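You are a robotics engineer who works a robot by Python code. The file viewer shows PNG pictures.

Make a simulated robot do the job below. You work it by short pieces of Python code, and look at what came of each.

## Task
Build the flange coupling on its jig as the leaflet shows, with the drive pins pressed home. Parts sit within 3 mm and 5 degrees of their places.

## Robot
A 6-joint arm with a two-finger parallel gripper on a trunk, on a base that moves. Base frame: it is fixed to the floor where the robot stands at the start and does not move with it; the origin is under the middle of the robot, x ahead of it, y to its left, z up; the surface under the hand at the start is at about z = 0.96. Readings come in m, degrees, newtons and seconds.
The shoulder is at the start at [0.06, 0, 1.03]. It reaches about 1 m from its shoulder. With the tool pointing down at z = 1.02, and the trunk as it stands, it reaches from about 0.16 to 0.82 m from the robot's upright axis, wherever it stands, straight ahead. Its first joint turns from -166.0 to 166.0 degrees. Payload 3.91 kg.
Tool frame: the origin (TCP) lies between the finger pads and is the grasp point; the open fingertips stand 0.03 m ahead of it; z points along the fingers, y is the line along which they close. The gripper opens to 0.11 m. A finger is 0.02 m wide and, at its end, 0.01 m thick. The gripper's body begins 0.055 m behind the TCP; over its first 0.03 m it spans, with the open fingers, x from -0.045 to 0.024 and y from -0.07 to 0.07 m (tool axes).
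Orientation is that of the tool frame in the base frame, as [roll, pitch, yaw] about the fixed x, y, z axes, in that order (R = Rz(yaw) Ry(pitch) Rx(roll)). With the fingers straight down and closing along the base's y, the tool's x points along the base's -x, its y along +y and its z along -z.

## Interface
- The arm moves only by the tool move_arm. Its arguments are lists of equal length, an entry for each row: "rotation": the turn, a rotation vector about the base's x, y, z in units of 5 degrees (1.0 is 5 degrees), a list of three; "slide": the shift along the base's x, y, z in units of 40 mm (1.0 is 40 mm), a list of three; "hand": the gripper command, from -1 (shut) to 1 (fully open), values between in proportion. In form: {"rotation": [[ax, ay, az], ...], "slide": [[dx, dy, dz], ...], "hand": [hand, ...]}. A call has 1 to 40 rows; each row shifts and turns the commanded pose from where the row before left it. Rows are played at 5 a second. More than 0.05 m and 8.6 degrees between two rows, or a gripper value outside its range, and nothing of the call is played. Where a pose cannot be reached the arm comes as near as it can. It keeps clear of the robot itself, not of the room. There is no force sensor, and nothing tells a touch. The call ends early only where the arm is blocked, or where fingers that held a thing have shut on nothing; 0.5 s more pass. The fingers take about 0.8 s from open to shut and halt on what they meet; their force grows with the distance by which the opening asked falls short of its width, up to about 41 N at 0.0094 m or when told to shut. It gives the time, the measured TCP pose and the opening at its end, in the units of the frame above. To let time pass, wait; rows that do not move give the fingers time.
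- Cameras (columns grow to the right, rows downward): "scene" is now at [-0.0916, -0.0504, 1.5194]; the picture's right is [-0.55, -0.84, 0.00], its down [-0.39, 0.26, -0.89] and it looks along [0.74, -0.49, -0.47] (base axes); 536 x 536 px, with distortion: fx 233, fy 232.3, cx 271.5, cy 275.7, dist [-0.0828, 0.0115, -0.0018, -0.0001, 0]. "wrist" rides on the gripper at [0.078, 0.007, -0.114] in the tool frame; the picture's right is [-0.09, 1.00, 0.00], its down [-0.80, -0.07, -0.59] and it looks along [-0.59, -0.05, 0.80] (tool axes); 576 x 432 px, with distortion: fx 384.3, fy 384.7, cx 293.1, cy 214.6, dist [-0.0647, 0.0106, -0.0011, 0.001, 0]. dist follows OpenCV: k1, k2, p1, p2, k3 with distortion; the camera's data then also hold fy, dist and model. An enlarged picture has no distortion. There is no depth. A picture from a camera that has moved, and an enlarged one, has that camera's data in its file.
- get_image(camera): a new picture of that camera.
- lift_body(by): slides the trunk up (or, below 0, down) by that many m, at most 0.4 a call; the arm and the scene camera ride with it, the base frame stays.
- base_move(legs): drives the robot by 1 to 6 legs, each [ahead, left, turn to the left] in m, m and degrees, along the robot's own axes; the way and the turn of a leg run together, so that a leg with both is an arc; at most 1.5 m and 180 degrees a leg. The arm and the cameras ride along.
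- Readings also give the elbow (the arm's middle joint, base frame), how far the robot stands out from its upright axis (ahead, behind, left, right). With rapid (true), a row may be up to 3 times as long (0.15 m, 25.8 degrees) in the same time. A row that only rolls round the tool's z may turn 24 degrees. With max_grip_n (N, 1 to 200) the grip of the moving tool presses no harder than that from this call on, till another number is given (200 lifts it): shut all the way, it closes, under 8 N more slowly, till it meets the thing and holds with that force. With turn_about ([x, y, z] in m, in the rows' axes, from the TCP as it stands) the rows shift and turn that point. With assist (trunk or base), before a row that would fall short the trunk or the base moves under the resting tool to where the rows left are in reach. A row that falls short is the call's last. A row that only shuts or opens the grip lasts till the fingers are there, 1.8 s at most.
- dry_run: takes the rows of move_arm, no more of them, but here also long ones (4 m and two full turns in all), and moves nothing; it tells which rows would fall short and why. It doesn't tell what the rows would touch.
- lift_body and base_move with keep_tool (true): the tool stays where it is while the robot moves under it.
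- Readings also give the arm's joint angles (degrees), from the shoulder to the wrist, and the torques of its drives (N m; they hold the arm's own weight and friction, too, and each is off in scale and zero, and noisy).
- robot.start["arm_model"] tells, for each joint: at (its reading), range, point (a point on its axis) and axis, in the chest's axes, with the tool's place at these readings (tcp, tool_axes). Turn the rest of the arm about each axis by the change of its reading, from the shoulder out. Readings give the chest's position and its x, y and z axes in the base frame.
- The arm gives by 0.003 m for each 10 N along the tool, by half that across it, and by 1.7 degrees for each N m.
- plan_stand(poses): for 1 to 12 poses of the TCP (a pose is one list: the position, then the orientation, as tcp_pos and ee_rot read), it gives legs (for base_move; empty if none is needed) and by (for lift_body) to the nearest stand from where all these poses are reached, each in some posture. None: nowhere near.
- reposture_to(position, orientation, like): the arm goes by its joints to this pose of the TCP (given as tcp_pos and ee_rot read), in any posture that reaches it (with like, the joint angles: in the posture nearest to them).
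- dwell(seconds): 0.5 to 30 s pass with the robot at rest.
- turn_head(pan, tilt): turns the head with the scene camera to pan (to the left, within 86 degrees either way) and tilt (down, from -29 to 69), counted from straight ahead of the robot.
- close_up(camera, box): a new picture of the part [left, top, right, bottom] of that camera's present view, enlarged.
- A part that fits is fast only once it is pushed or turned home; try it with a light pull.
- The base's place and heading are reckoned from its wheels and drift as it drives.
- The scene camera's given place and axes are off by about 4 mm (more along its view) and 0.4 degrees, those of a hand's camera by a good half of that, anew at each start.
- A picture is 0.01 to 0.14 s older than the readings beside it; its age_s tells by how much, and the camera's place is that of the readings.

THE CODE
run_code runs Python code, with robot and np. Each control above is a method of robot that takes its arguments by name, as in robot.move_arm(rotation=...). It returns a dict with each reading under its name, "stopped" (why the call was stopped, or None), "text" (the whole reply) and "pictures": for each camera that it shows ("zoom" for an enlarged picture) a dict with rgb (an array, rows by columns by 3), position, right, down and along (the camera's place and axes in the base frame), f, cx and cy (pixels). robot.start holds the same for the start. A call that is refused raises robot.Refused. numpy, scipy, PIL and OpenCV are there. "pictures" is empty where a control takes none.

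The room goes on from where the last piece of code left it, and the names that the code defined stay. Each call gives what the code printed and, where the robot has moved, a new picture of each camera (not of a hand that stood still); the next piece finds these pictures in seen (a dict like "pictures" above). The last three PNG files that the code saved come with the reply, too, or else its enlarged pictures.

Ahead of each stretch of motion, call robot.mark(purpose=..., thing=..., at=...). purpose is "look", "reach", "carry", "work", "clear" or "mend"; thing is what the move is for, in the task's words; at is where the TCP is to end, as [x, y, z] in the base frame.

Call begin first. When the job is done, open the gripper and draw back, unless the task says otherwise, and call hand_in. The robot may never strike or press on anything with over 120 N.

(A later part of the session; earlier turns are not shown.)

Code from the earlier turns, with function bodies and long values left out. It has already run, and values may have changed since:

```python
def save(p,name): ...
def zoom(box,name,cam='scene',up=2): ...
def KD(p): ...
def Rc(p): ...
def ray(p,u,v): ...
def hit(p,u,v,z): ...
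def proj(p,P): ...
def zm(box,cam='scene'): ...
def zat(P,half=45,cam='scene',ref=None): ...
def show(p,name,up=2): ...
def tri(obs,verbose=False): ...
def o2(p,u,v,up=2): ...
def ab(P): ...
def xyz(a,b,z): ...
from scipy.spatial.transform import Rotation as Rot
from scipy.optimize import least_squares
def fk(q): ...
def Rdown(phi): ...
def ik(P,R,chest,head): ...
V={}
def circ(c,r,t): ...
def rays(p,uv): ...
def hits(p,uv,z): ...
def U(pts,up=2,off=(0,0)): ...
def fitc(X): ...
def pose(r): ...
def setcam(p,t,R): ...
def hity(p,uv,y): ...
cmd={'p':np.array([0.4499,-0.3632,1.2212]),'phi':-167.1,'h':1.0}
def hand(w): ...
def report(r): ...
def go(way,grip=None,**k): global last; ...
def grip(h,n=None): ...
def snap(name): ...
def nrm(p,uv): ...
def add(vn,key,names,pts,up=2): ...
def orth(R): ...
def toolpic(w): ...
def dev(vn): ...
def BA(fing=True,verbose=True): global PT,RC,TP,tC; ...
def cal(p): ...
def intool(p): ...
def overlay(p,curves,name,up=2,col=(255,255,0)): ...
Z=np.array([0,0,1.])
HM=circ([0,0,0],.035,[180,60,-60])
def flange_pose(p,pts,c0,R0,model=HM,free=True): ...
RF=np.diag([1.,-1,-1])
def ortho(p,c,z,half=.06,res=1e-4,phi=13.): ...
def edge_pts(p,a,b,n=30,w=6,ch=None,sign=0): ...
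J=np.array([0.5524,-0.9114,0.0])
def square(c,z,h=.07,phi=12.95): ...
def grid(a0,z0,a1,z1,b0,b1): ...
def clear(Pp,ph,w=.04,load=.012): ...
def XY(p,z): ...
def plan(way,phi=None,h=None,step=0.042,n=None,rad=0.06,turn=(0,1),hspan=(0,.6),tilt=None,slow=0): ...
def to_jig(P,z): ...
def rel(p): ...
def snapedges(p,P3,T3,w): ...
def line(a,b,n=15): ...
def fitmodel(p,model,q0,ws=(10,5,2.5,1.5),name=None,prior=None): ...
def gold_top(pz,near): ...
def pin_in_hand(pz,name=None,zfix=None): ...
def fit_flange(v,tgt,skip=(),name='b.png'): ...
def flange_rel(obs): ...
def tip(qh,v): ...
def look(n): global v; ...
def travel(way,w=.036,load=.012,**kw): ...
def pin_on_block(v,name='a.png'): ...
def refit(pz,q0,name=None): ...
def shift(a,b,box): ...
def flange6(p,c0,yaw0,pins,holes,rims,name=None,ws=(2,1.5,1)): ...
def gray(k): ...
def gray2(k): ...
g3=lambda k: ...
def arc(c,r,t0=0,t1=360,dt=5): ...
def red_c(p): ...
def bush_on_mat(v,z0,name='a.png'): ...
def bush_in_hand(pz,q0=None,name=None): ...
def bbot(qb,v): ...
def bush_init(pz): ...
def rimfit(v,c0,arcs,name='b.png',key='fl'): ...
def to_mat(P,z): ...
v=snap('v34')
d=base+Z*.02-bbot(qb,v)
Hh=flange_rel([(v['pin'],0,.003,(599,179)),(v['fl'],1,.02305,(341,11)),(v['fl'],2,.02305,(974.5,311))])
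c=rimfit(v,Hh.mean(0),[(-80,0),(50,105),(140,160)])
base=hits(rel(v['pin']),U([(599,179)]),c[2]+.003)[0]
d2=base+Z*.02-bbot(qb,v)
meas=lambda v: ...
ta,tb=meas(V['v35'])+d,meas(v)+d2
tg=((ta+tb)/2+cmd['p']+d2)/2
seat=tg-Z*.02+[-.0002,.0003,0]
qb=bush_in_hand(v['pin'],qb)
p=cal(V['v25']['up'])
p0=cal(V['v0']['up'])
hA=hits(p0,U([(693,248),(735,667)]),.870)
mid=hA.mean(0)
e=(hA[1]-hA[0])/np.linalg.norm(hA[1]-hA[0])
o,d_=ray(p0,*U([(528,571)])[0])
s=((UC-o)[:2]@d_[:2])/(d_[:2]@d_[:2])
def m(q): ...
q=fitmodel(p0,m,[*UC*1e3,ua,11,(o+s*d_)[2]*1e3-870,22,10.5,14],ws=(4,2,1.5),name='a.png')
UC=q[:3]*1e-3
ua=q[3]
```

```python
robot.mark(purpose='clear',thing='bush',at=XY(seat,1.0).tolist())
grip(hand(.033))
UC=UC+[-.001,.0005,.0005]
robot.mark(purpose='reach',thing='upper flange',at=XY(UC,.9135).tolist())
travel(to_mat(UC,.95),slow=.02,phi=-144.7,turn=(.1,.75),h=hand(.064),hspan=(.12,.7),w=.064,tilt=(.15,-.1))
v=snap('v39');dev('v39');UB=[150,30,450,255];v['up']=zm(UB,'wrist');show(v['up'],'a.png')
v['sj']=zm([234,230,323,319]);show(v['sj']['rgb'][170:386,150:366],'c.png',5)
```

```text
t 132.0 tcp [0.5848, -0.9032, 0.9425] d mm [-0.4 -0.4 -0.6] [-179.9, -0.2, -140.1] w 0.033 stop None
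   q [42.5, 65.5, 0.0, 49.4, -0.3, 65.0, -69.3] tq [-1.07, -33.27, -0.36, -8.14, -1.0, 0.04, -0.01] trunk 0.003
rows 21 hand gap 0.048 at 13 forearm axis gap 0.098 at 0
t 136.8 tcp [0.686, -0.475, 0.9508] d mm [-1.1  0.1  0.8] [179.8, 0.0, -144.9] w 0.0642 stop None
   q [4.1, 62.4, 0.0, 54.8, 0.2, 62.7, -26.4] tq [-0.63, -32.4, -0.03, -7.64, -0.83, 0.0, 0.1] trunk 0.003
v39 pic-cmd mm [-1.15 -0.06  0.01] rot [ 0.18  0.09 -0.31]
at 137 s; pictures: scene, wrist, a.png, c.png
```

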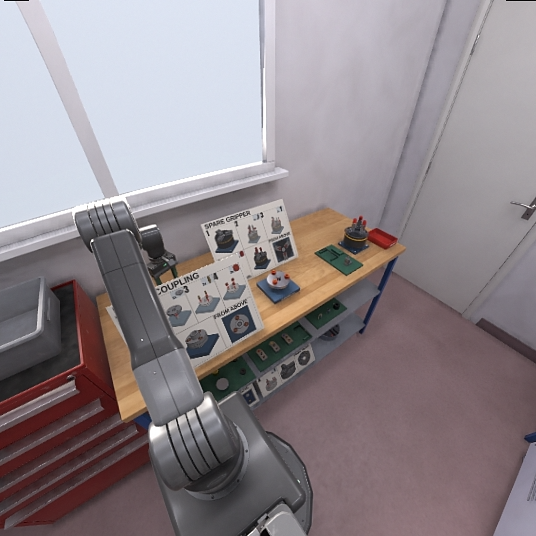

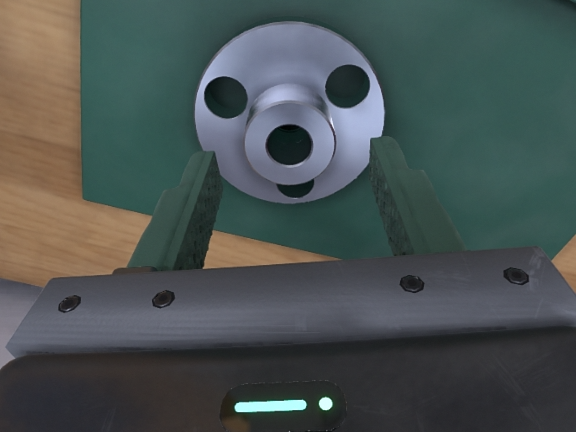

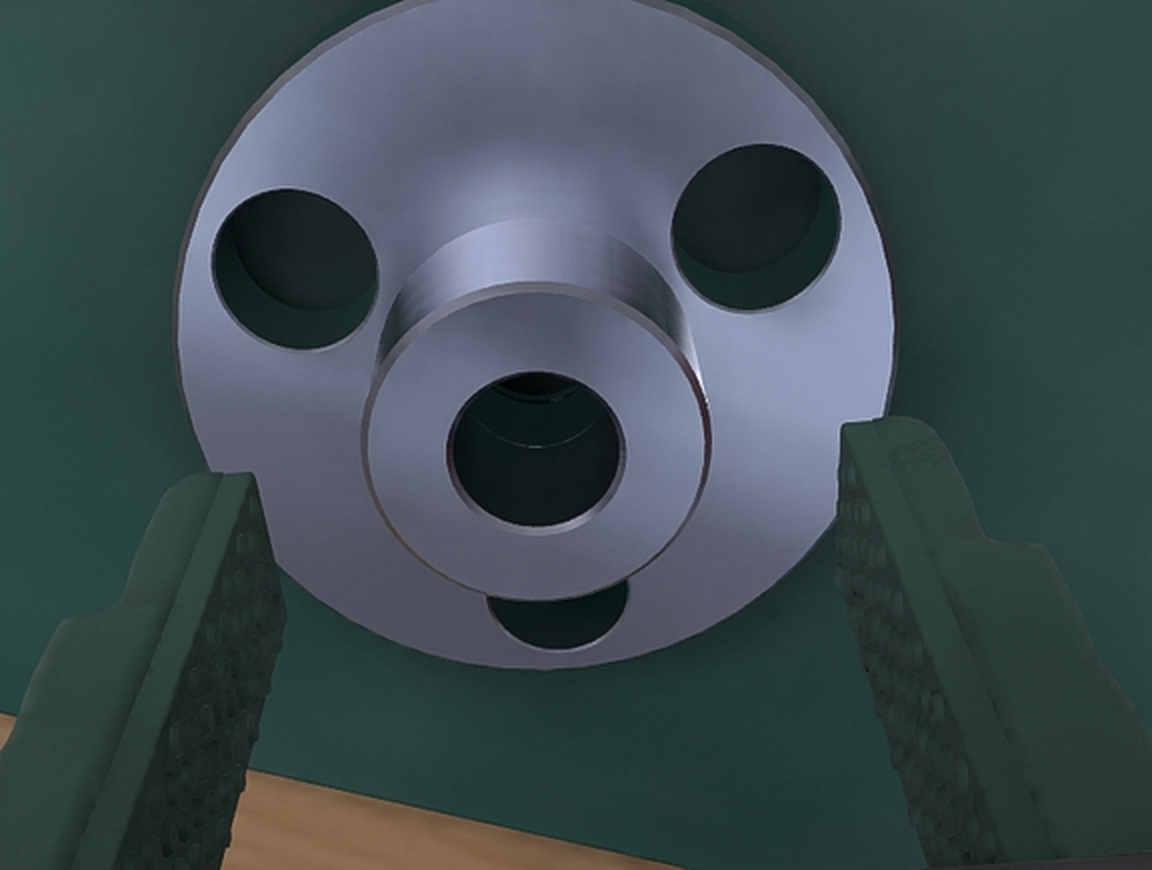

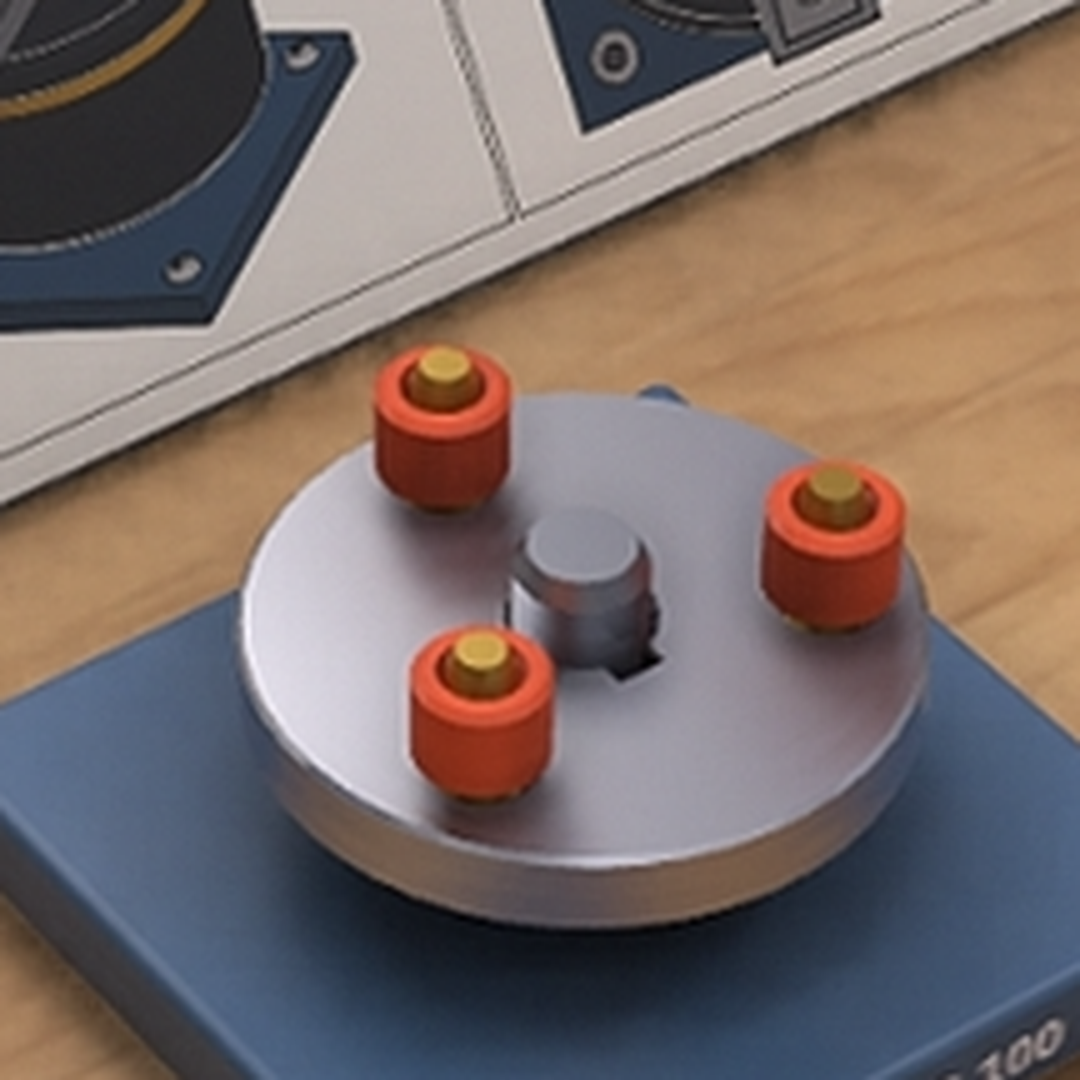

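```python
def upfit(p,c0,R0,pts=None,free=True,name=None,ws=(4,2,1.5),hole_arcs=((0,360),(0,360))):
    un=lambda q:(q[:3]*1e-3,R0@Rot.from_rotvec(q[3:],degrees=True).as_matrix())
    q0=np.array(c0,float) if len(c0)==6 else np.r_[np.array(c0)*1e3,0,0,0]
    if pts:
        Mo=np.r_[HM[1:],[Z*.0232]];q0=least_squares(lambda q:np.r_[(proj(p,un(q)[0]+Mo@un(q)[1].T)-U(pts)).ravel(),q[3:5]*100],q0).x
    def m(q):
        c,R=un(q);o=[arc(HM[1]-Z*.0004,.01072,*hole_arcs[0]),arc(HM[2]-Z*.0004,.01072,*hole_arcs[1]),arc(Z*.0232,.0105),arc([0,0,0],.0489,-75,75,3)]
        return [(c+a@R.T,b@R.T) for a,b in o]
    return fitmodel(p,m,q0,ws=ws,name=name,prior=None if free else (lambda q:np.tile(q[3:5]*2,40)))
Rz_=lambda a:Rot.from_euler('z',a,degrees=True).as_matrix()
q=upfit(rel(v['up']),UC-cmd['p'],Rz_(-144.7),[(294,269),(756,229),(536,449)],free=False)
assert np.linalg.norm(q[:2])<4 and -76<q[2]<-69
go([cmd['p']+q[:3]*1e-3*[.7,.7,1]+Z*.0355],step=.014);grip(-1,200)
v=snap('v40');dev('v40');v['up']=zm(UB,'wrist');show(v['up'],'a.png');show(V['v38']['fl'],'b.png')
```

```text
fit [  1.55  -1.1  -73.31   0.     0.02  -0.01] med res px 0.22
t 138.1 tcp [0.6883, -0.4756, 0.9138] d mm [0.1 0.3 1.6] [179.8, 0.0, -144.9] w 0.0642 stop None
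   q [4.2, 65.9, 0.0, 54.4, 0.2, 59.7, -26.5] tq [-0.6, -32.15, 0.25, -7.95, -0.95, -0.05, 0.06] trunk 0.003
t 139.3 tcp [0.6882, -0.4757, 0.9139] d mm [0.  0.2 1.7] [179.8, -0.1, -144.9] w 0.0434 stop None
   q [4.2, 65.9, 0.0, 54.3, 0.2, 59.8, -26.6] tq [-1.54, -32.18, 0.14, -8.44, -0.94, 0.11, 0.1] trunk 0.003
v40 pic-cmd mm [0.16 0.25 1.93] rot [ 0.19  0.18 -0.12]
at 139 s; pictures: scene, wrist, a.png, b.png
```

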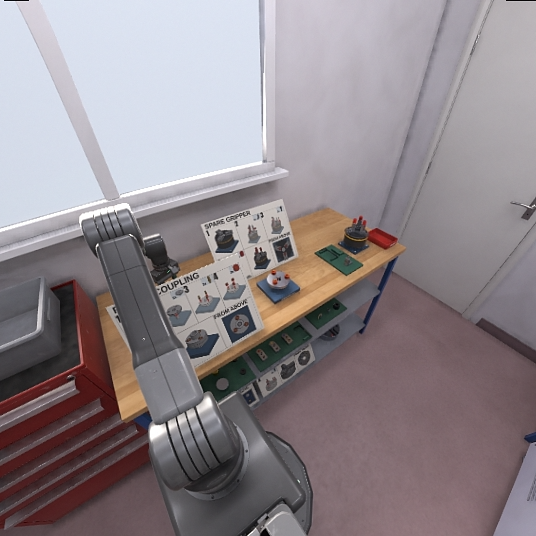

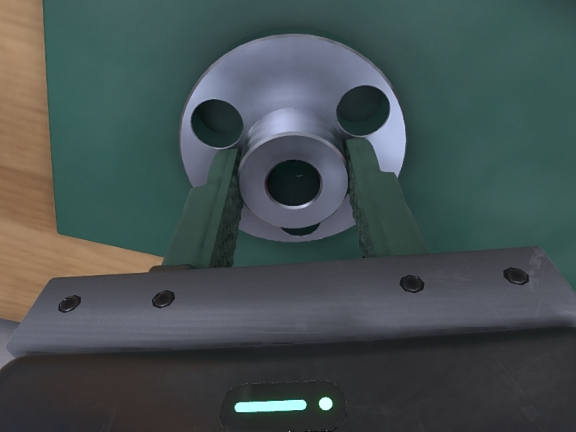

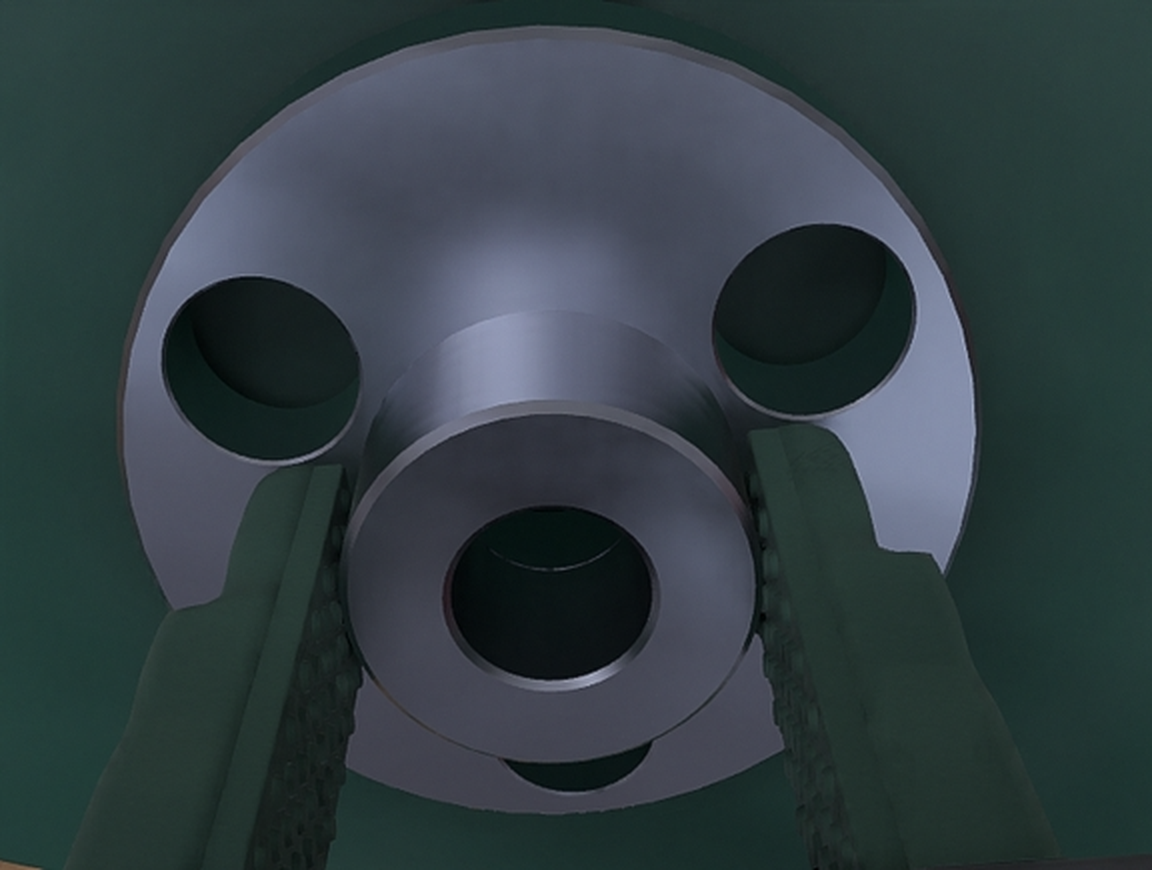

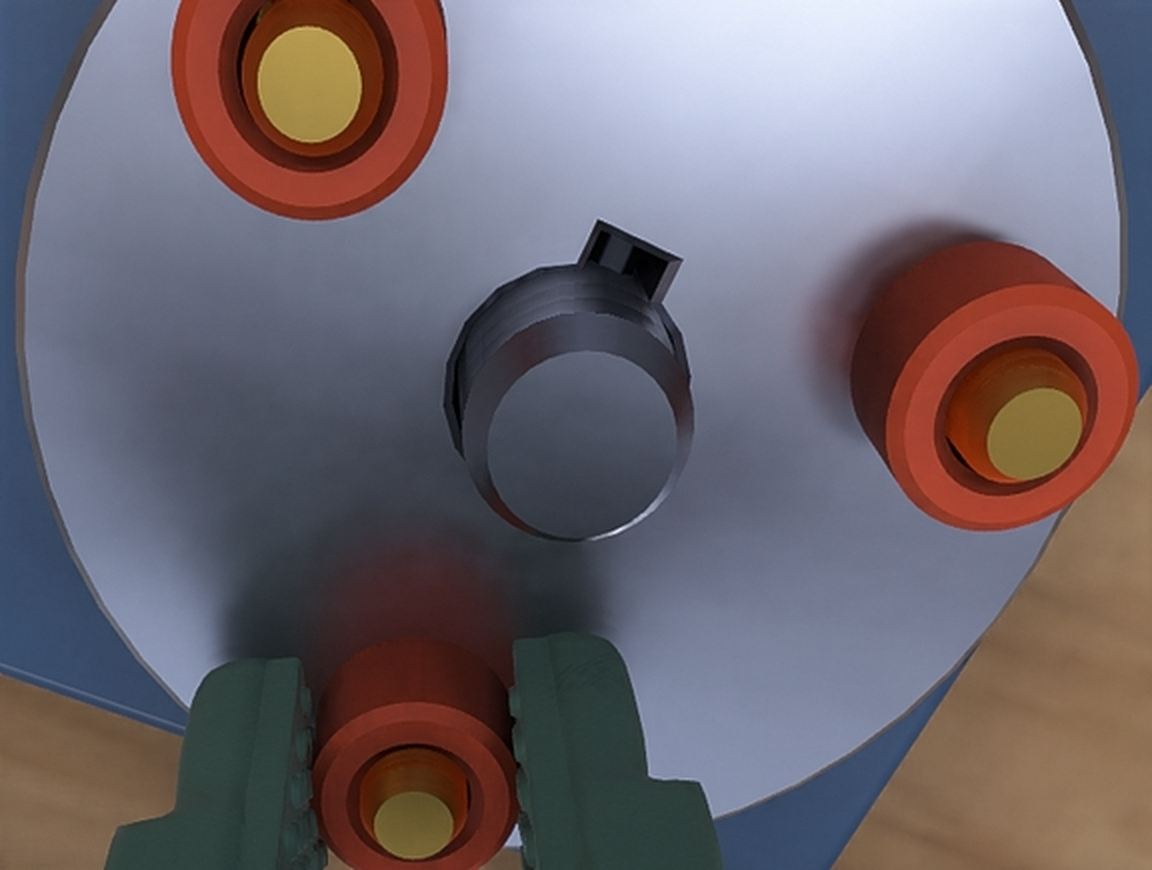

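```python
qu=upfit(intool(v['up']),[0,0,.0365],RF,[(261,369),(814,319),(551,593)])
Hh=flange_rel([(V['v38']['fl'],0,.02305,(413.5,824.5)),(V['v38']['fl'],1,.02305,(309.5,84.5)),(V['v38']['fl'],2,.02305,(1034,433.5))]);print(meas(V['v38'])+Hh.mean(0))
def scene_pins(vn,pts,z=.927):
    X=hits(V[vn]['sj'],U(pts,5,(150,170)),z);c=X.mean(0);a=np.degrees(np.arctan2((X-c)[:,1],(X-c)[:,0]))-[180,60,300];print(vn,c,a,a.mean(),np.linalg.norm(X-c,axis=1));return a.mean()
scene_pins('v33',[(438,365),(833,481),(483,653)]);fy=scene_pins('v39',[(444,364),(833,484),(481,651)])
FY=-168.5;FC=np.array([.5513,-.9103,.908])
assert abs(qu[3])<1 and abs(qu[4])<1 and abs(fy-FY)<1
phi=FY-qu[5]+.2;t=FC+Z*.020-Rdown(phi)@qu[:3]*1e-3
robot.mark(purpose='carry',thing='upper flange',at=t.tolist())
a,b,_=ab(cmd['p'])
travel([XY(cmd['p'],1.07),xyz(.32,.46,1.14),xyz(.275,.62,1.15),XY(t,1.09),XY(t,.989)],w=.044,load=.05,slow=.02,phi=phi,turn=(.15,.85))
def look2(n):
    global v
    v=snap(n);dev(n);v['up']=zm(UB,'wrist');show(v['up'],'a.png');v['top']=zm([165,0,425,195],'wrist');show(v['top'],'b.png')
    v['sj']=zm([234,230,323,319]);show(v['sj']['rgb'][170:386,150:366],'c.png',5)
look2('v41')
```

```text
fit [ 1.19 -0.11 35.78  0.28  0.58  0.3 ] med res px 0.28
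flange rel [ -96.19  -84.93  220.34 -348.46] abs [ 0.592  -0.5608  1.1325] res mrad [-1.65  0.56  0.94  0.79  0.36 -1.36]
[ 0.489  -0.9881  1.1654]
v33 [ 0.5519 -0.9116  0.927 ] [-167.2842 -167.284  -167.5896] -167.3859376866089 [0.0356 0.0358 0.0357]
v39 [ 0.5519 -0.9117  0.927 ] [-168.4067 -168.2648 -168.5441] -168.40517527378927 [0.0354 0.0355 0.0355]
rows 22 hand gap 0.034 at 14 forearm axis gap 0.116 at 0
t 144.1 tcp [0.5525, -0.9115, 0.9896] d mm [ 0.1 -1.5  0.6] [179.6, 0.0, -168.5] w 0.0434 stop None
   q [44.6, 59.4, 0.0, 53.8, 0.2, 66.8, -43.2] tq [-1.13, -33.6, 0.03, -9.59, -1.19, 0.02, 0.0] trunk 0.003
v41 pic-cmd mm [ 0.74 -3.09 -0.43] rot [ 0.29 -0.02 -0.06]
at 144 s; pictures: scene, wrist, a.png, b.png, c.png
```

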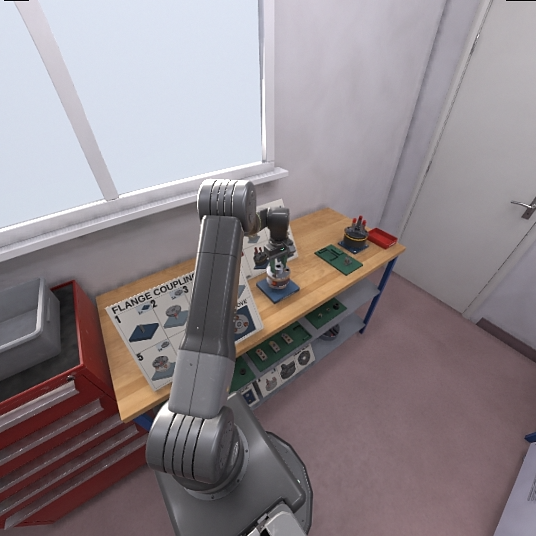

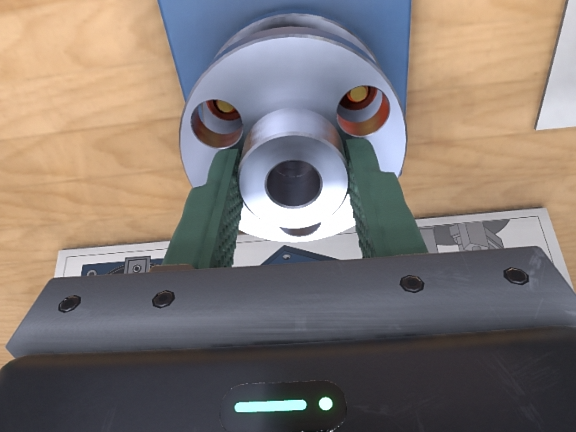

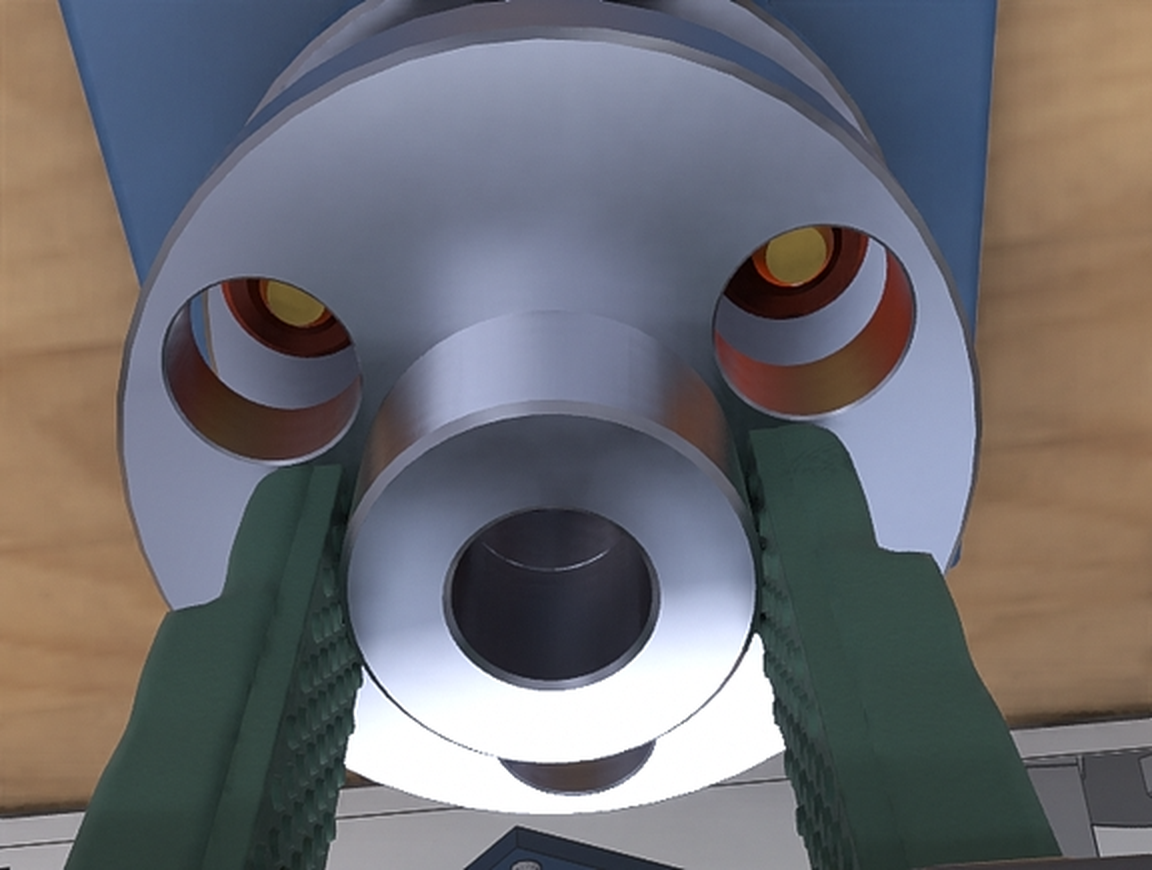

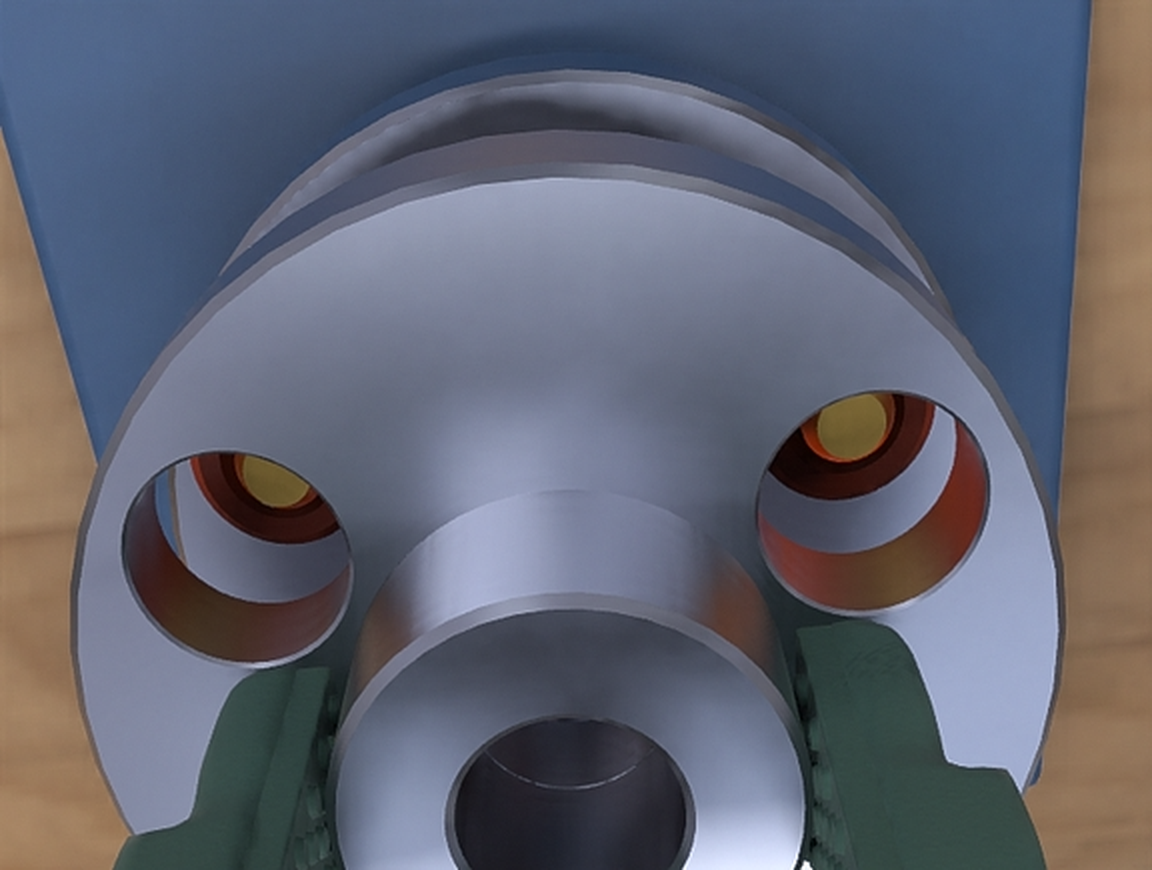

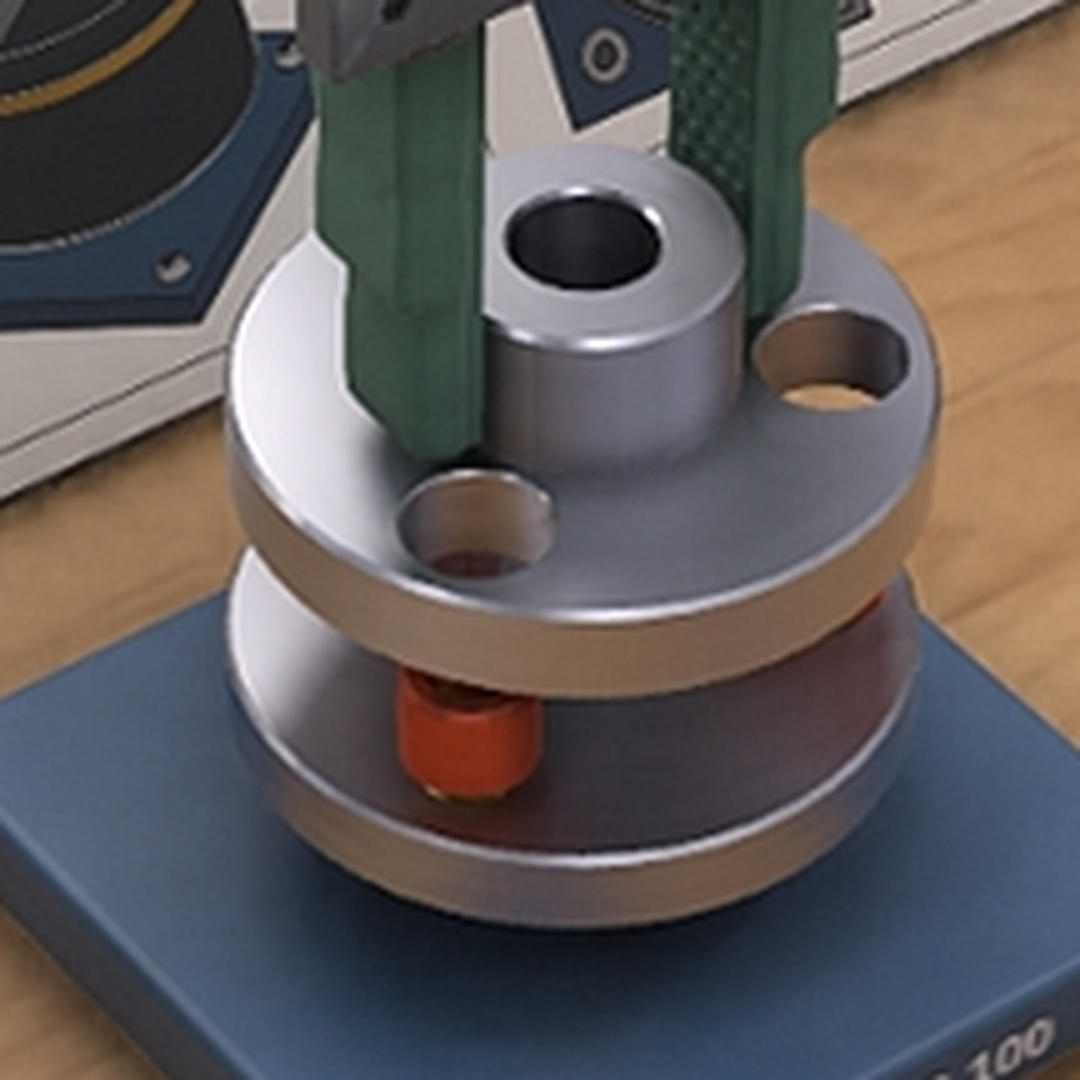

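```python
def plate_z(v):
    p=rel(v['w']);c=J+Z*.8665-meas(v);nn=np.array([-np.sin(np.radians(12.95)),np.cos(np.radians(12.95)),0]);aa=np.array([nn[1],-nn[0],0]);E=[]
    for s in(-1,1):
        a,b=proj(p,[c+s*.07*nn-.045*aa,c+s*.07*nn-.01*aa]);E.append(edge_pts(p,a,b,w=6))
    f=lambda z:np.median(hits(p,E[1],z[0])@nn)-np.median(hits(p,E[0],z[0])@nn)-.14
    return least_squares(lambda z:f(z)*1e3,[c[2]]).x[0]
def align(v,pts):
    q=upfit(intool(v['up']),qu,RF);R=toolpic(v['w'])[1];cu=R@q[:3]*1e-3;Ru=R@RF@Rot.from_rotvec(q[3:],degrees=True).as_matrix()
    HU=cu+(HM-Z*.016)@Ru.T;zf=plate_z(v)+.0411;Pn=hits(rel(v['top']),U(pts),zf+.02305)
    dy=np.degrees(np.arctan2(*(Pn[1]-Pn[0])[1::-1])-np.arctan2(*(HU[2]-HU[1])[1::-1]));d=(Pn-HU[1:]).mean(0)
    print('flange z',zf,meas(v)[2]+zf,'spacing',np.linalg.norm(Pn[0]-Pn[1]),'d',d*1e3,'dyaw',dy,'normal deg',np.degrees(Ru[:2,2]));return d,dy
d,dy=align(v,[(275,474),(852,427)]);print(meas(v)-cmd['p'],meas(v)+d-cmd['p'])
upfit(intool(v['up']),qu,RF,name='a.png')
c=rimfit(v,toolpic(v['w'])[1]@qu[:3]*1e-3+d-Z*.039,[(-225,-110)],key='top');print(c-toolpic(v['w'])[1]@qu[:3]*1e-3)
```

```text
fit [ 1.13 -0.12 35.98  0.34 -0.16  0.21] med res px 0.22
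flange z -0.08188399951428894 0.9072003628548292 spacing 0.06151906895463993 d [-0.0536  1.0303 -6.8775] dyaw -0.46972971443984923 normal deg [0.0658 0.0817]
[ 0.0004 -0.0023  0.0001] [ 0.0003 -0.0013 -0.0068]
fit [ 1.13 -0.12 35.98  0.34 -0.16  0.21] med res px 0.22
fit [ -2.23   0.29 -75.72] med res px 0.52
[-0.0011  0.0005 -0.0399]
at 144 s; pictures: a.png, b.png
```

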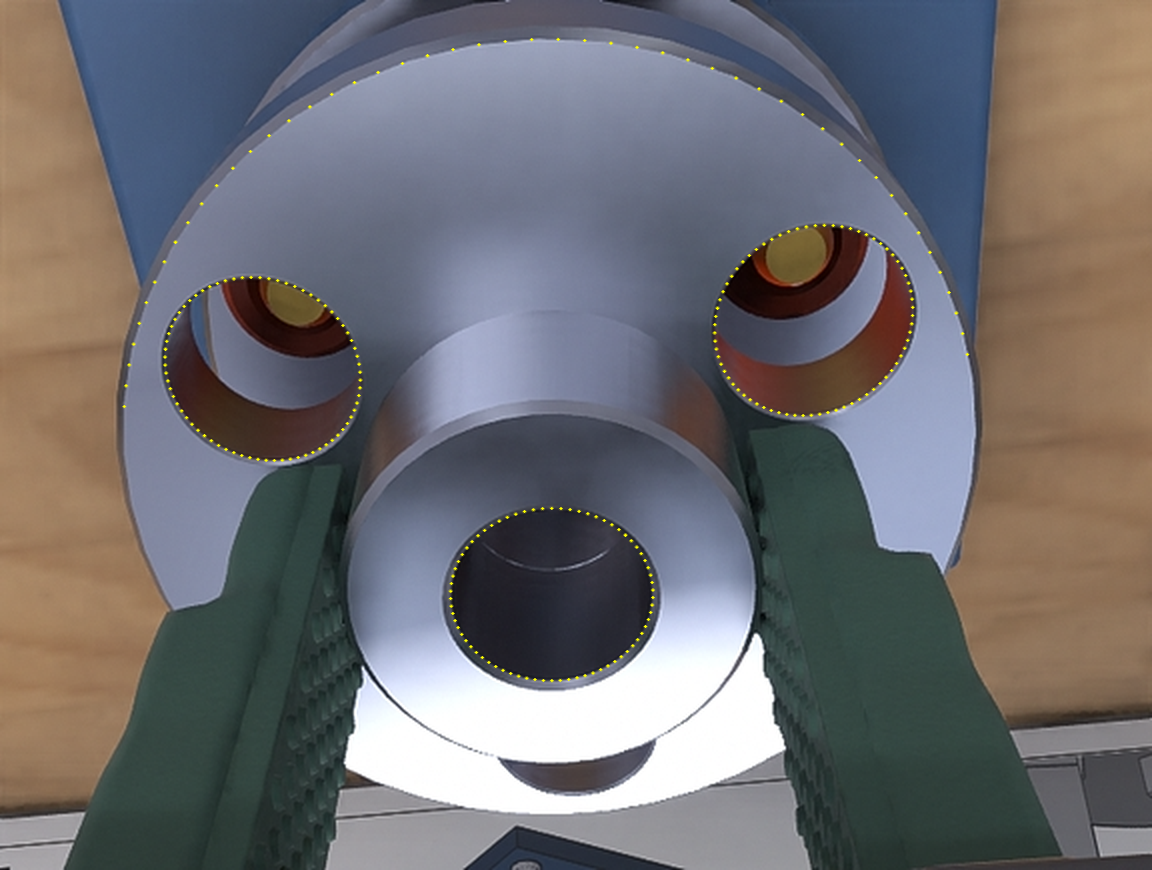

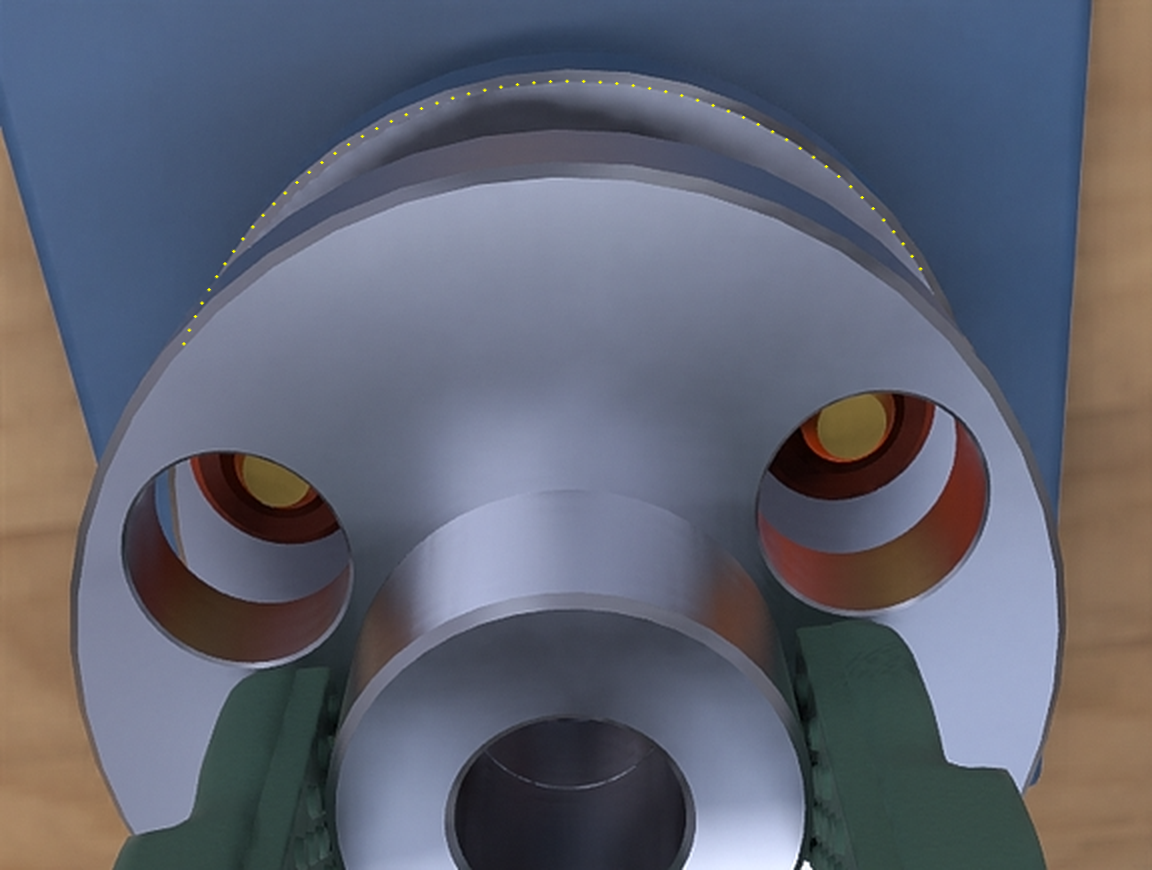

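```python
go([cmd['p']+[0,-.0001,-.0175]],phi=cmd['phi']-.25,turn=(0,.4),step=.004)
look2('v42');upfit(intool(v['up']),qu,RF)
```

```text
t 145.6 tcp [0.5528, -0.9117, 0.9704] d mm [ 0.4 -1.6 -1.1] [179.6, 0.0, -169.1] w 0.0434 stop None
   q [44.6, 60.8, 0.0, 54.3, 0.3, 65.0, -42.8] tq [1.09, -33.77, -0.03, -9.54, -1.31, -0.13, -0.02] trunk 0.003
v42 pic-cmd mm [ 0.71 -2.45 -0.46] rot [ 0.36  0.08 -0.25]
fit [ 1.15 -0.11 36.    0.3  -0.19  0.24] med res px 0.25
at 146 s; pictures: scene, wrist, a.png, b.png, c.png
```

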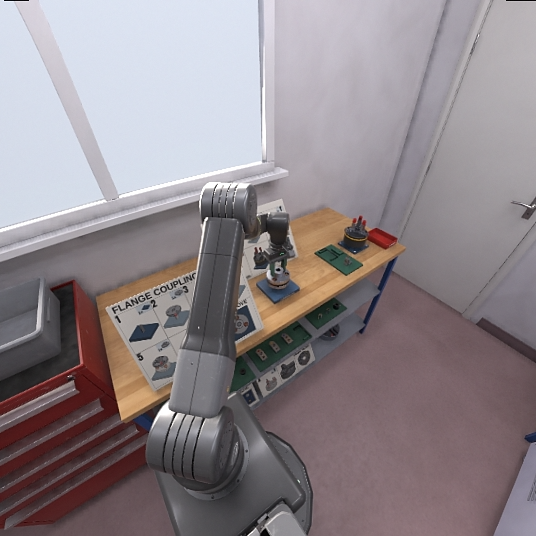

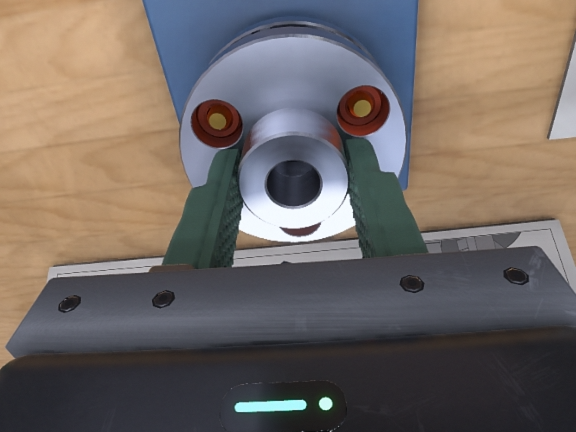

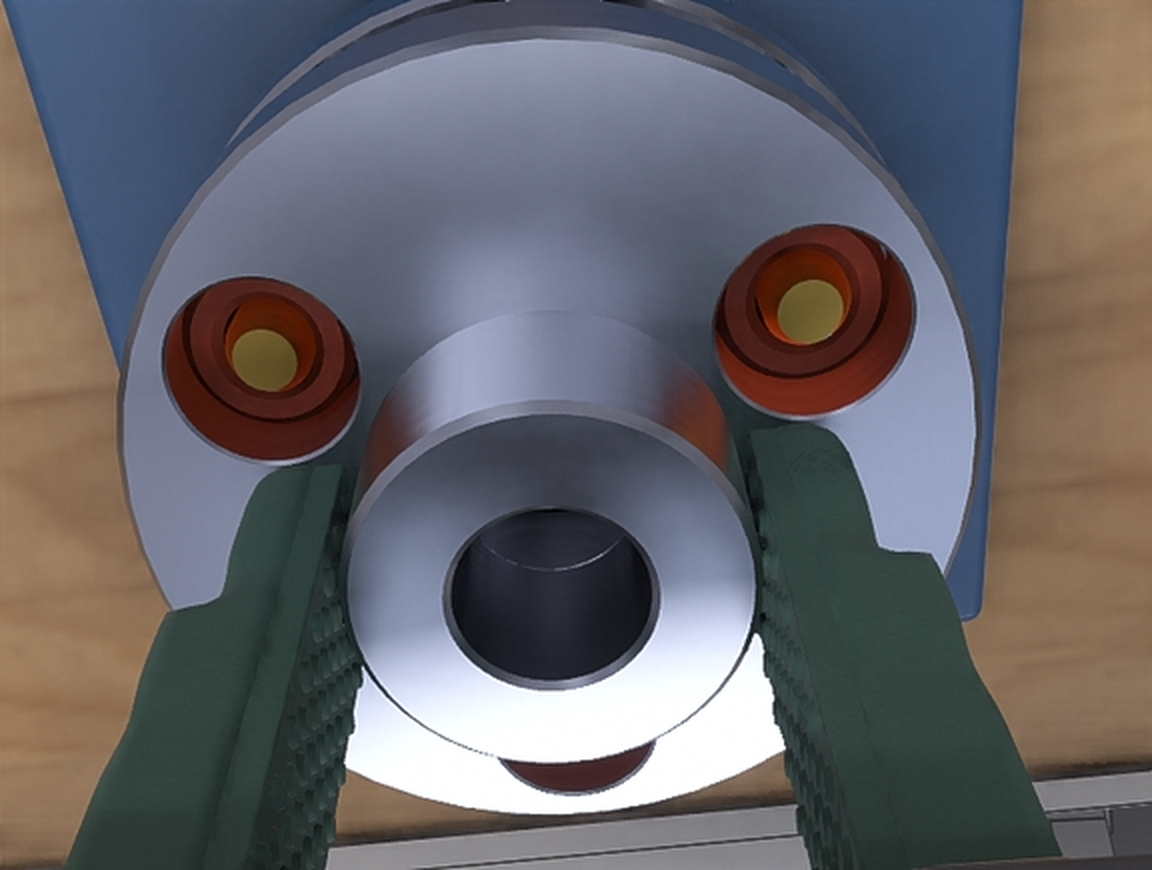

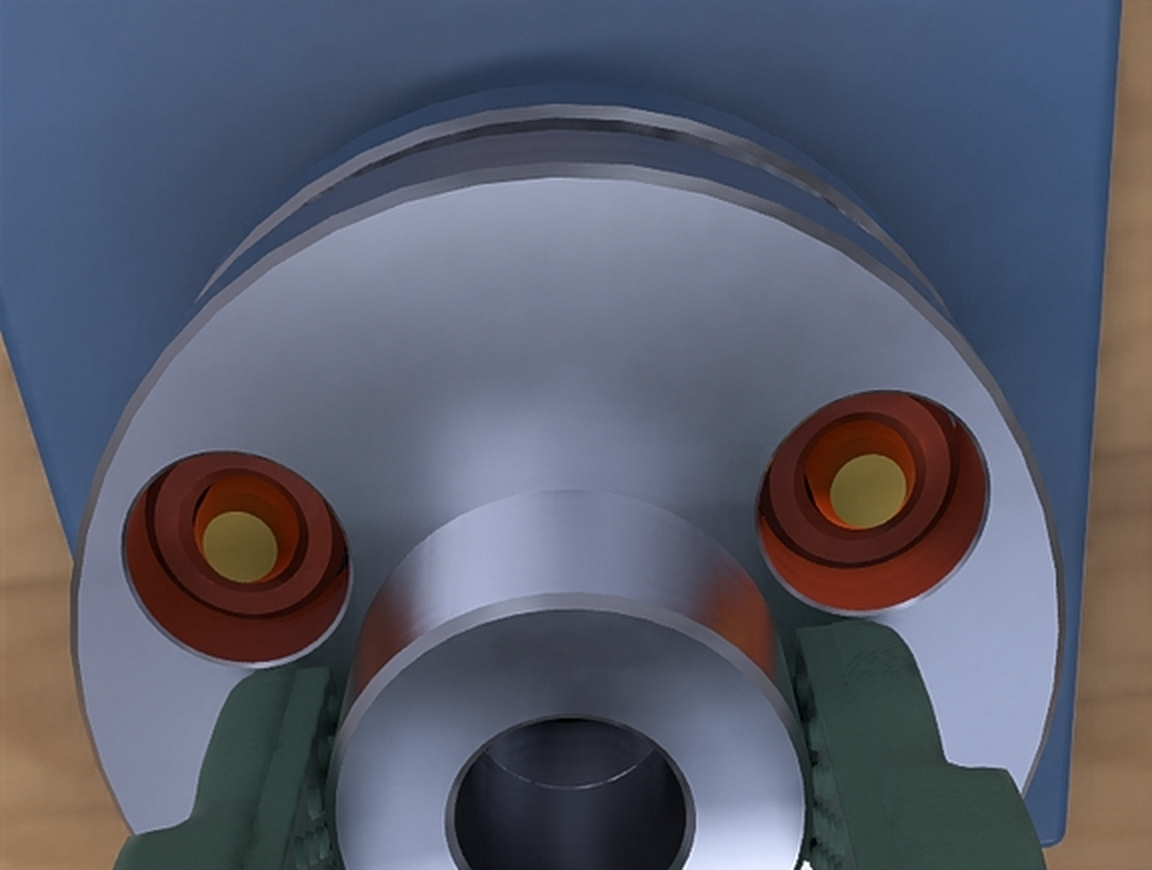

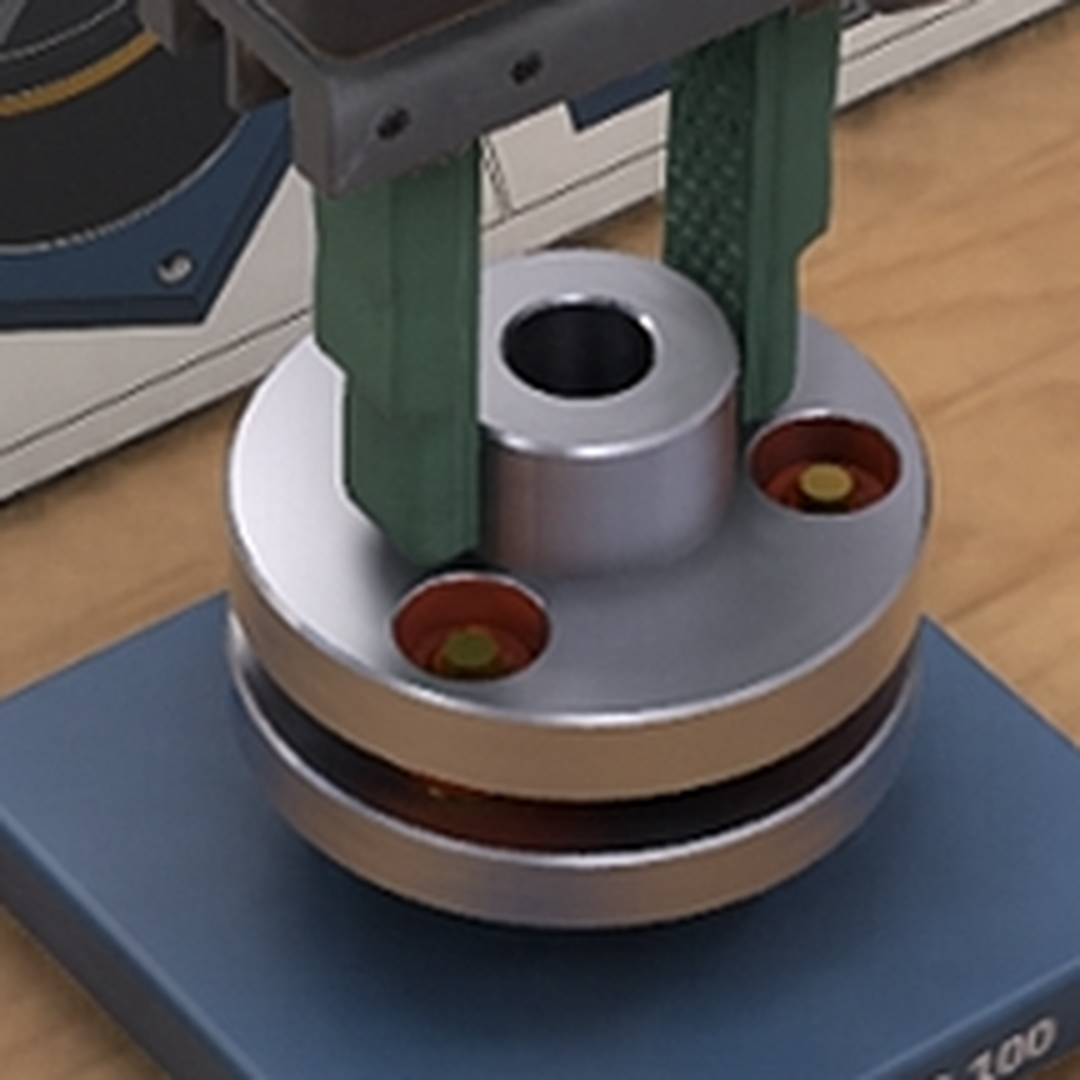

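```python
go([XY(cmd['p'],.9595)+[0,-.0003,0]],phi=cmd['phi']+1.2,turn=(0,.5),step=.004)
look2('v43');q=upfit(intool(v['up']),qu,RF);zf=plate_z(v)+.0411;print('upper face over lower face mm',-q[2]-zf*1e3)
```

```text
t 146.8 tcp [0.5522, -0.912, 0.9624] d mm [-0.2 -1.6  2.9] [179.7, -0.2, -168.0] w 0.0434 stop None
   q [44.5, 61.5, 0.0, 54.5, 0.1, 64.1, -43.6] tq [0.57, -28.4, 0.21, -6.85, -0.79, 0.1, -0.11] trunk 0.003
v43 pic-cmd mm [-0.06 -1.41  4.24] rot [ 0.14  0.13 -0.36]
fit [ 1.15 -0.12 35.96  0.37 -0.27  0.17] med res px 0.2
upper face over lower face mm 19.09375546217113
at 147 s; pictures: scene, wrist, a.png, b.png, c.png
```

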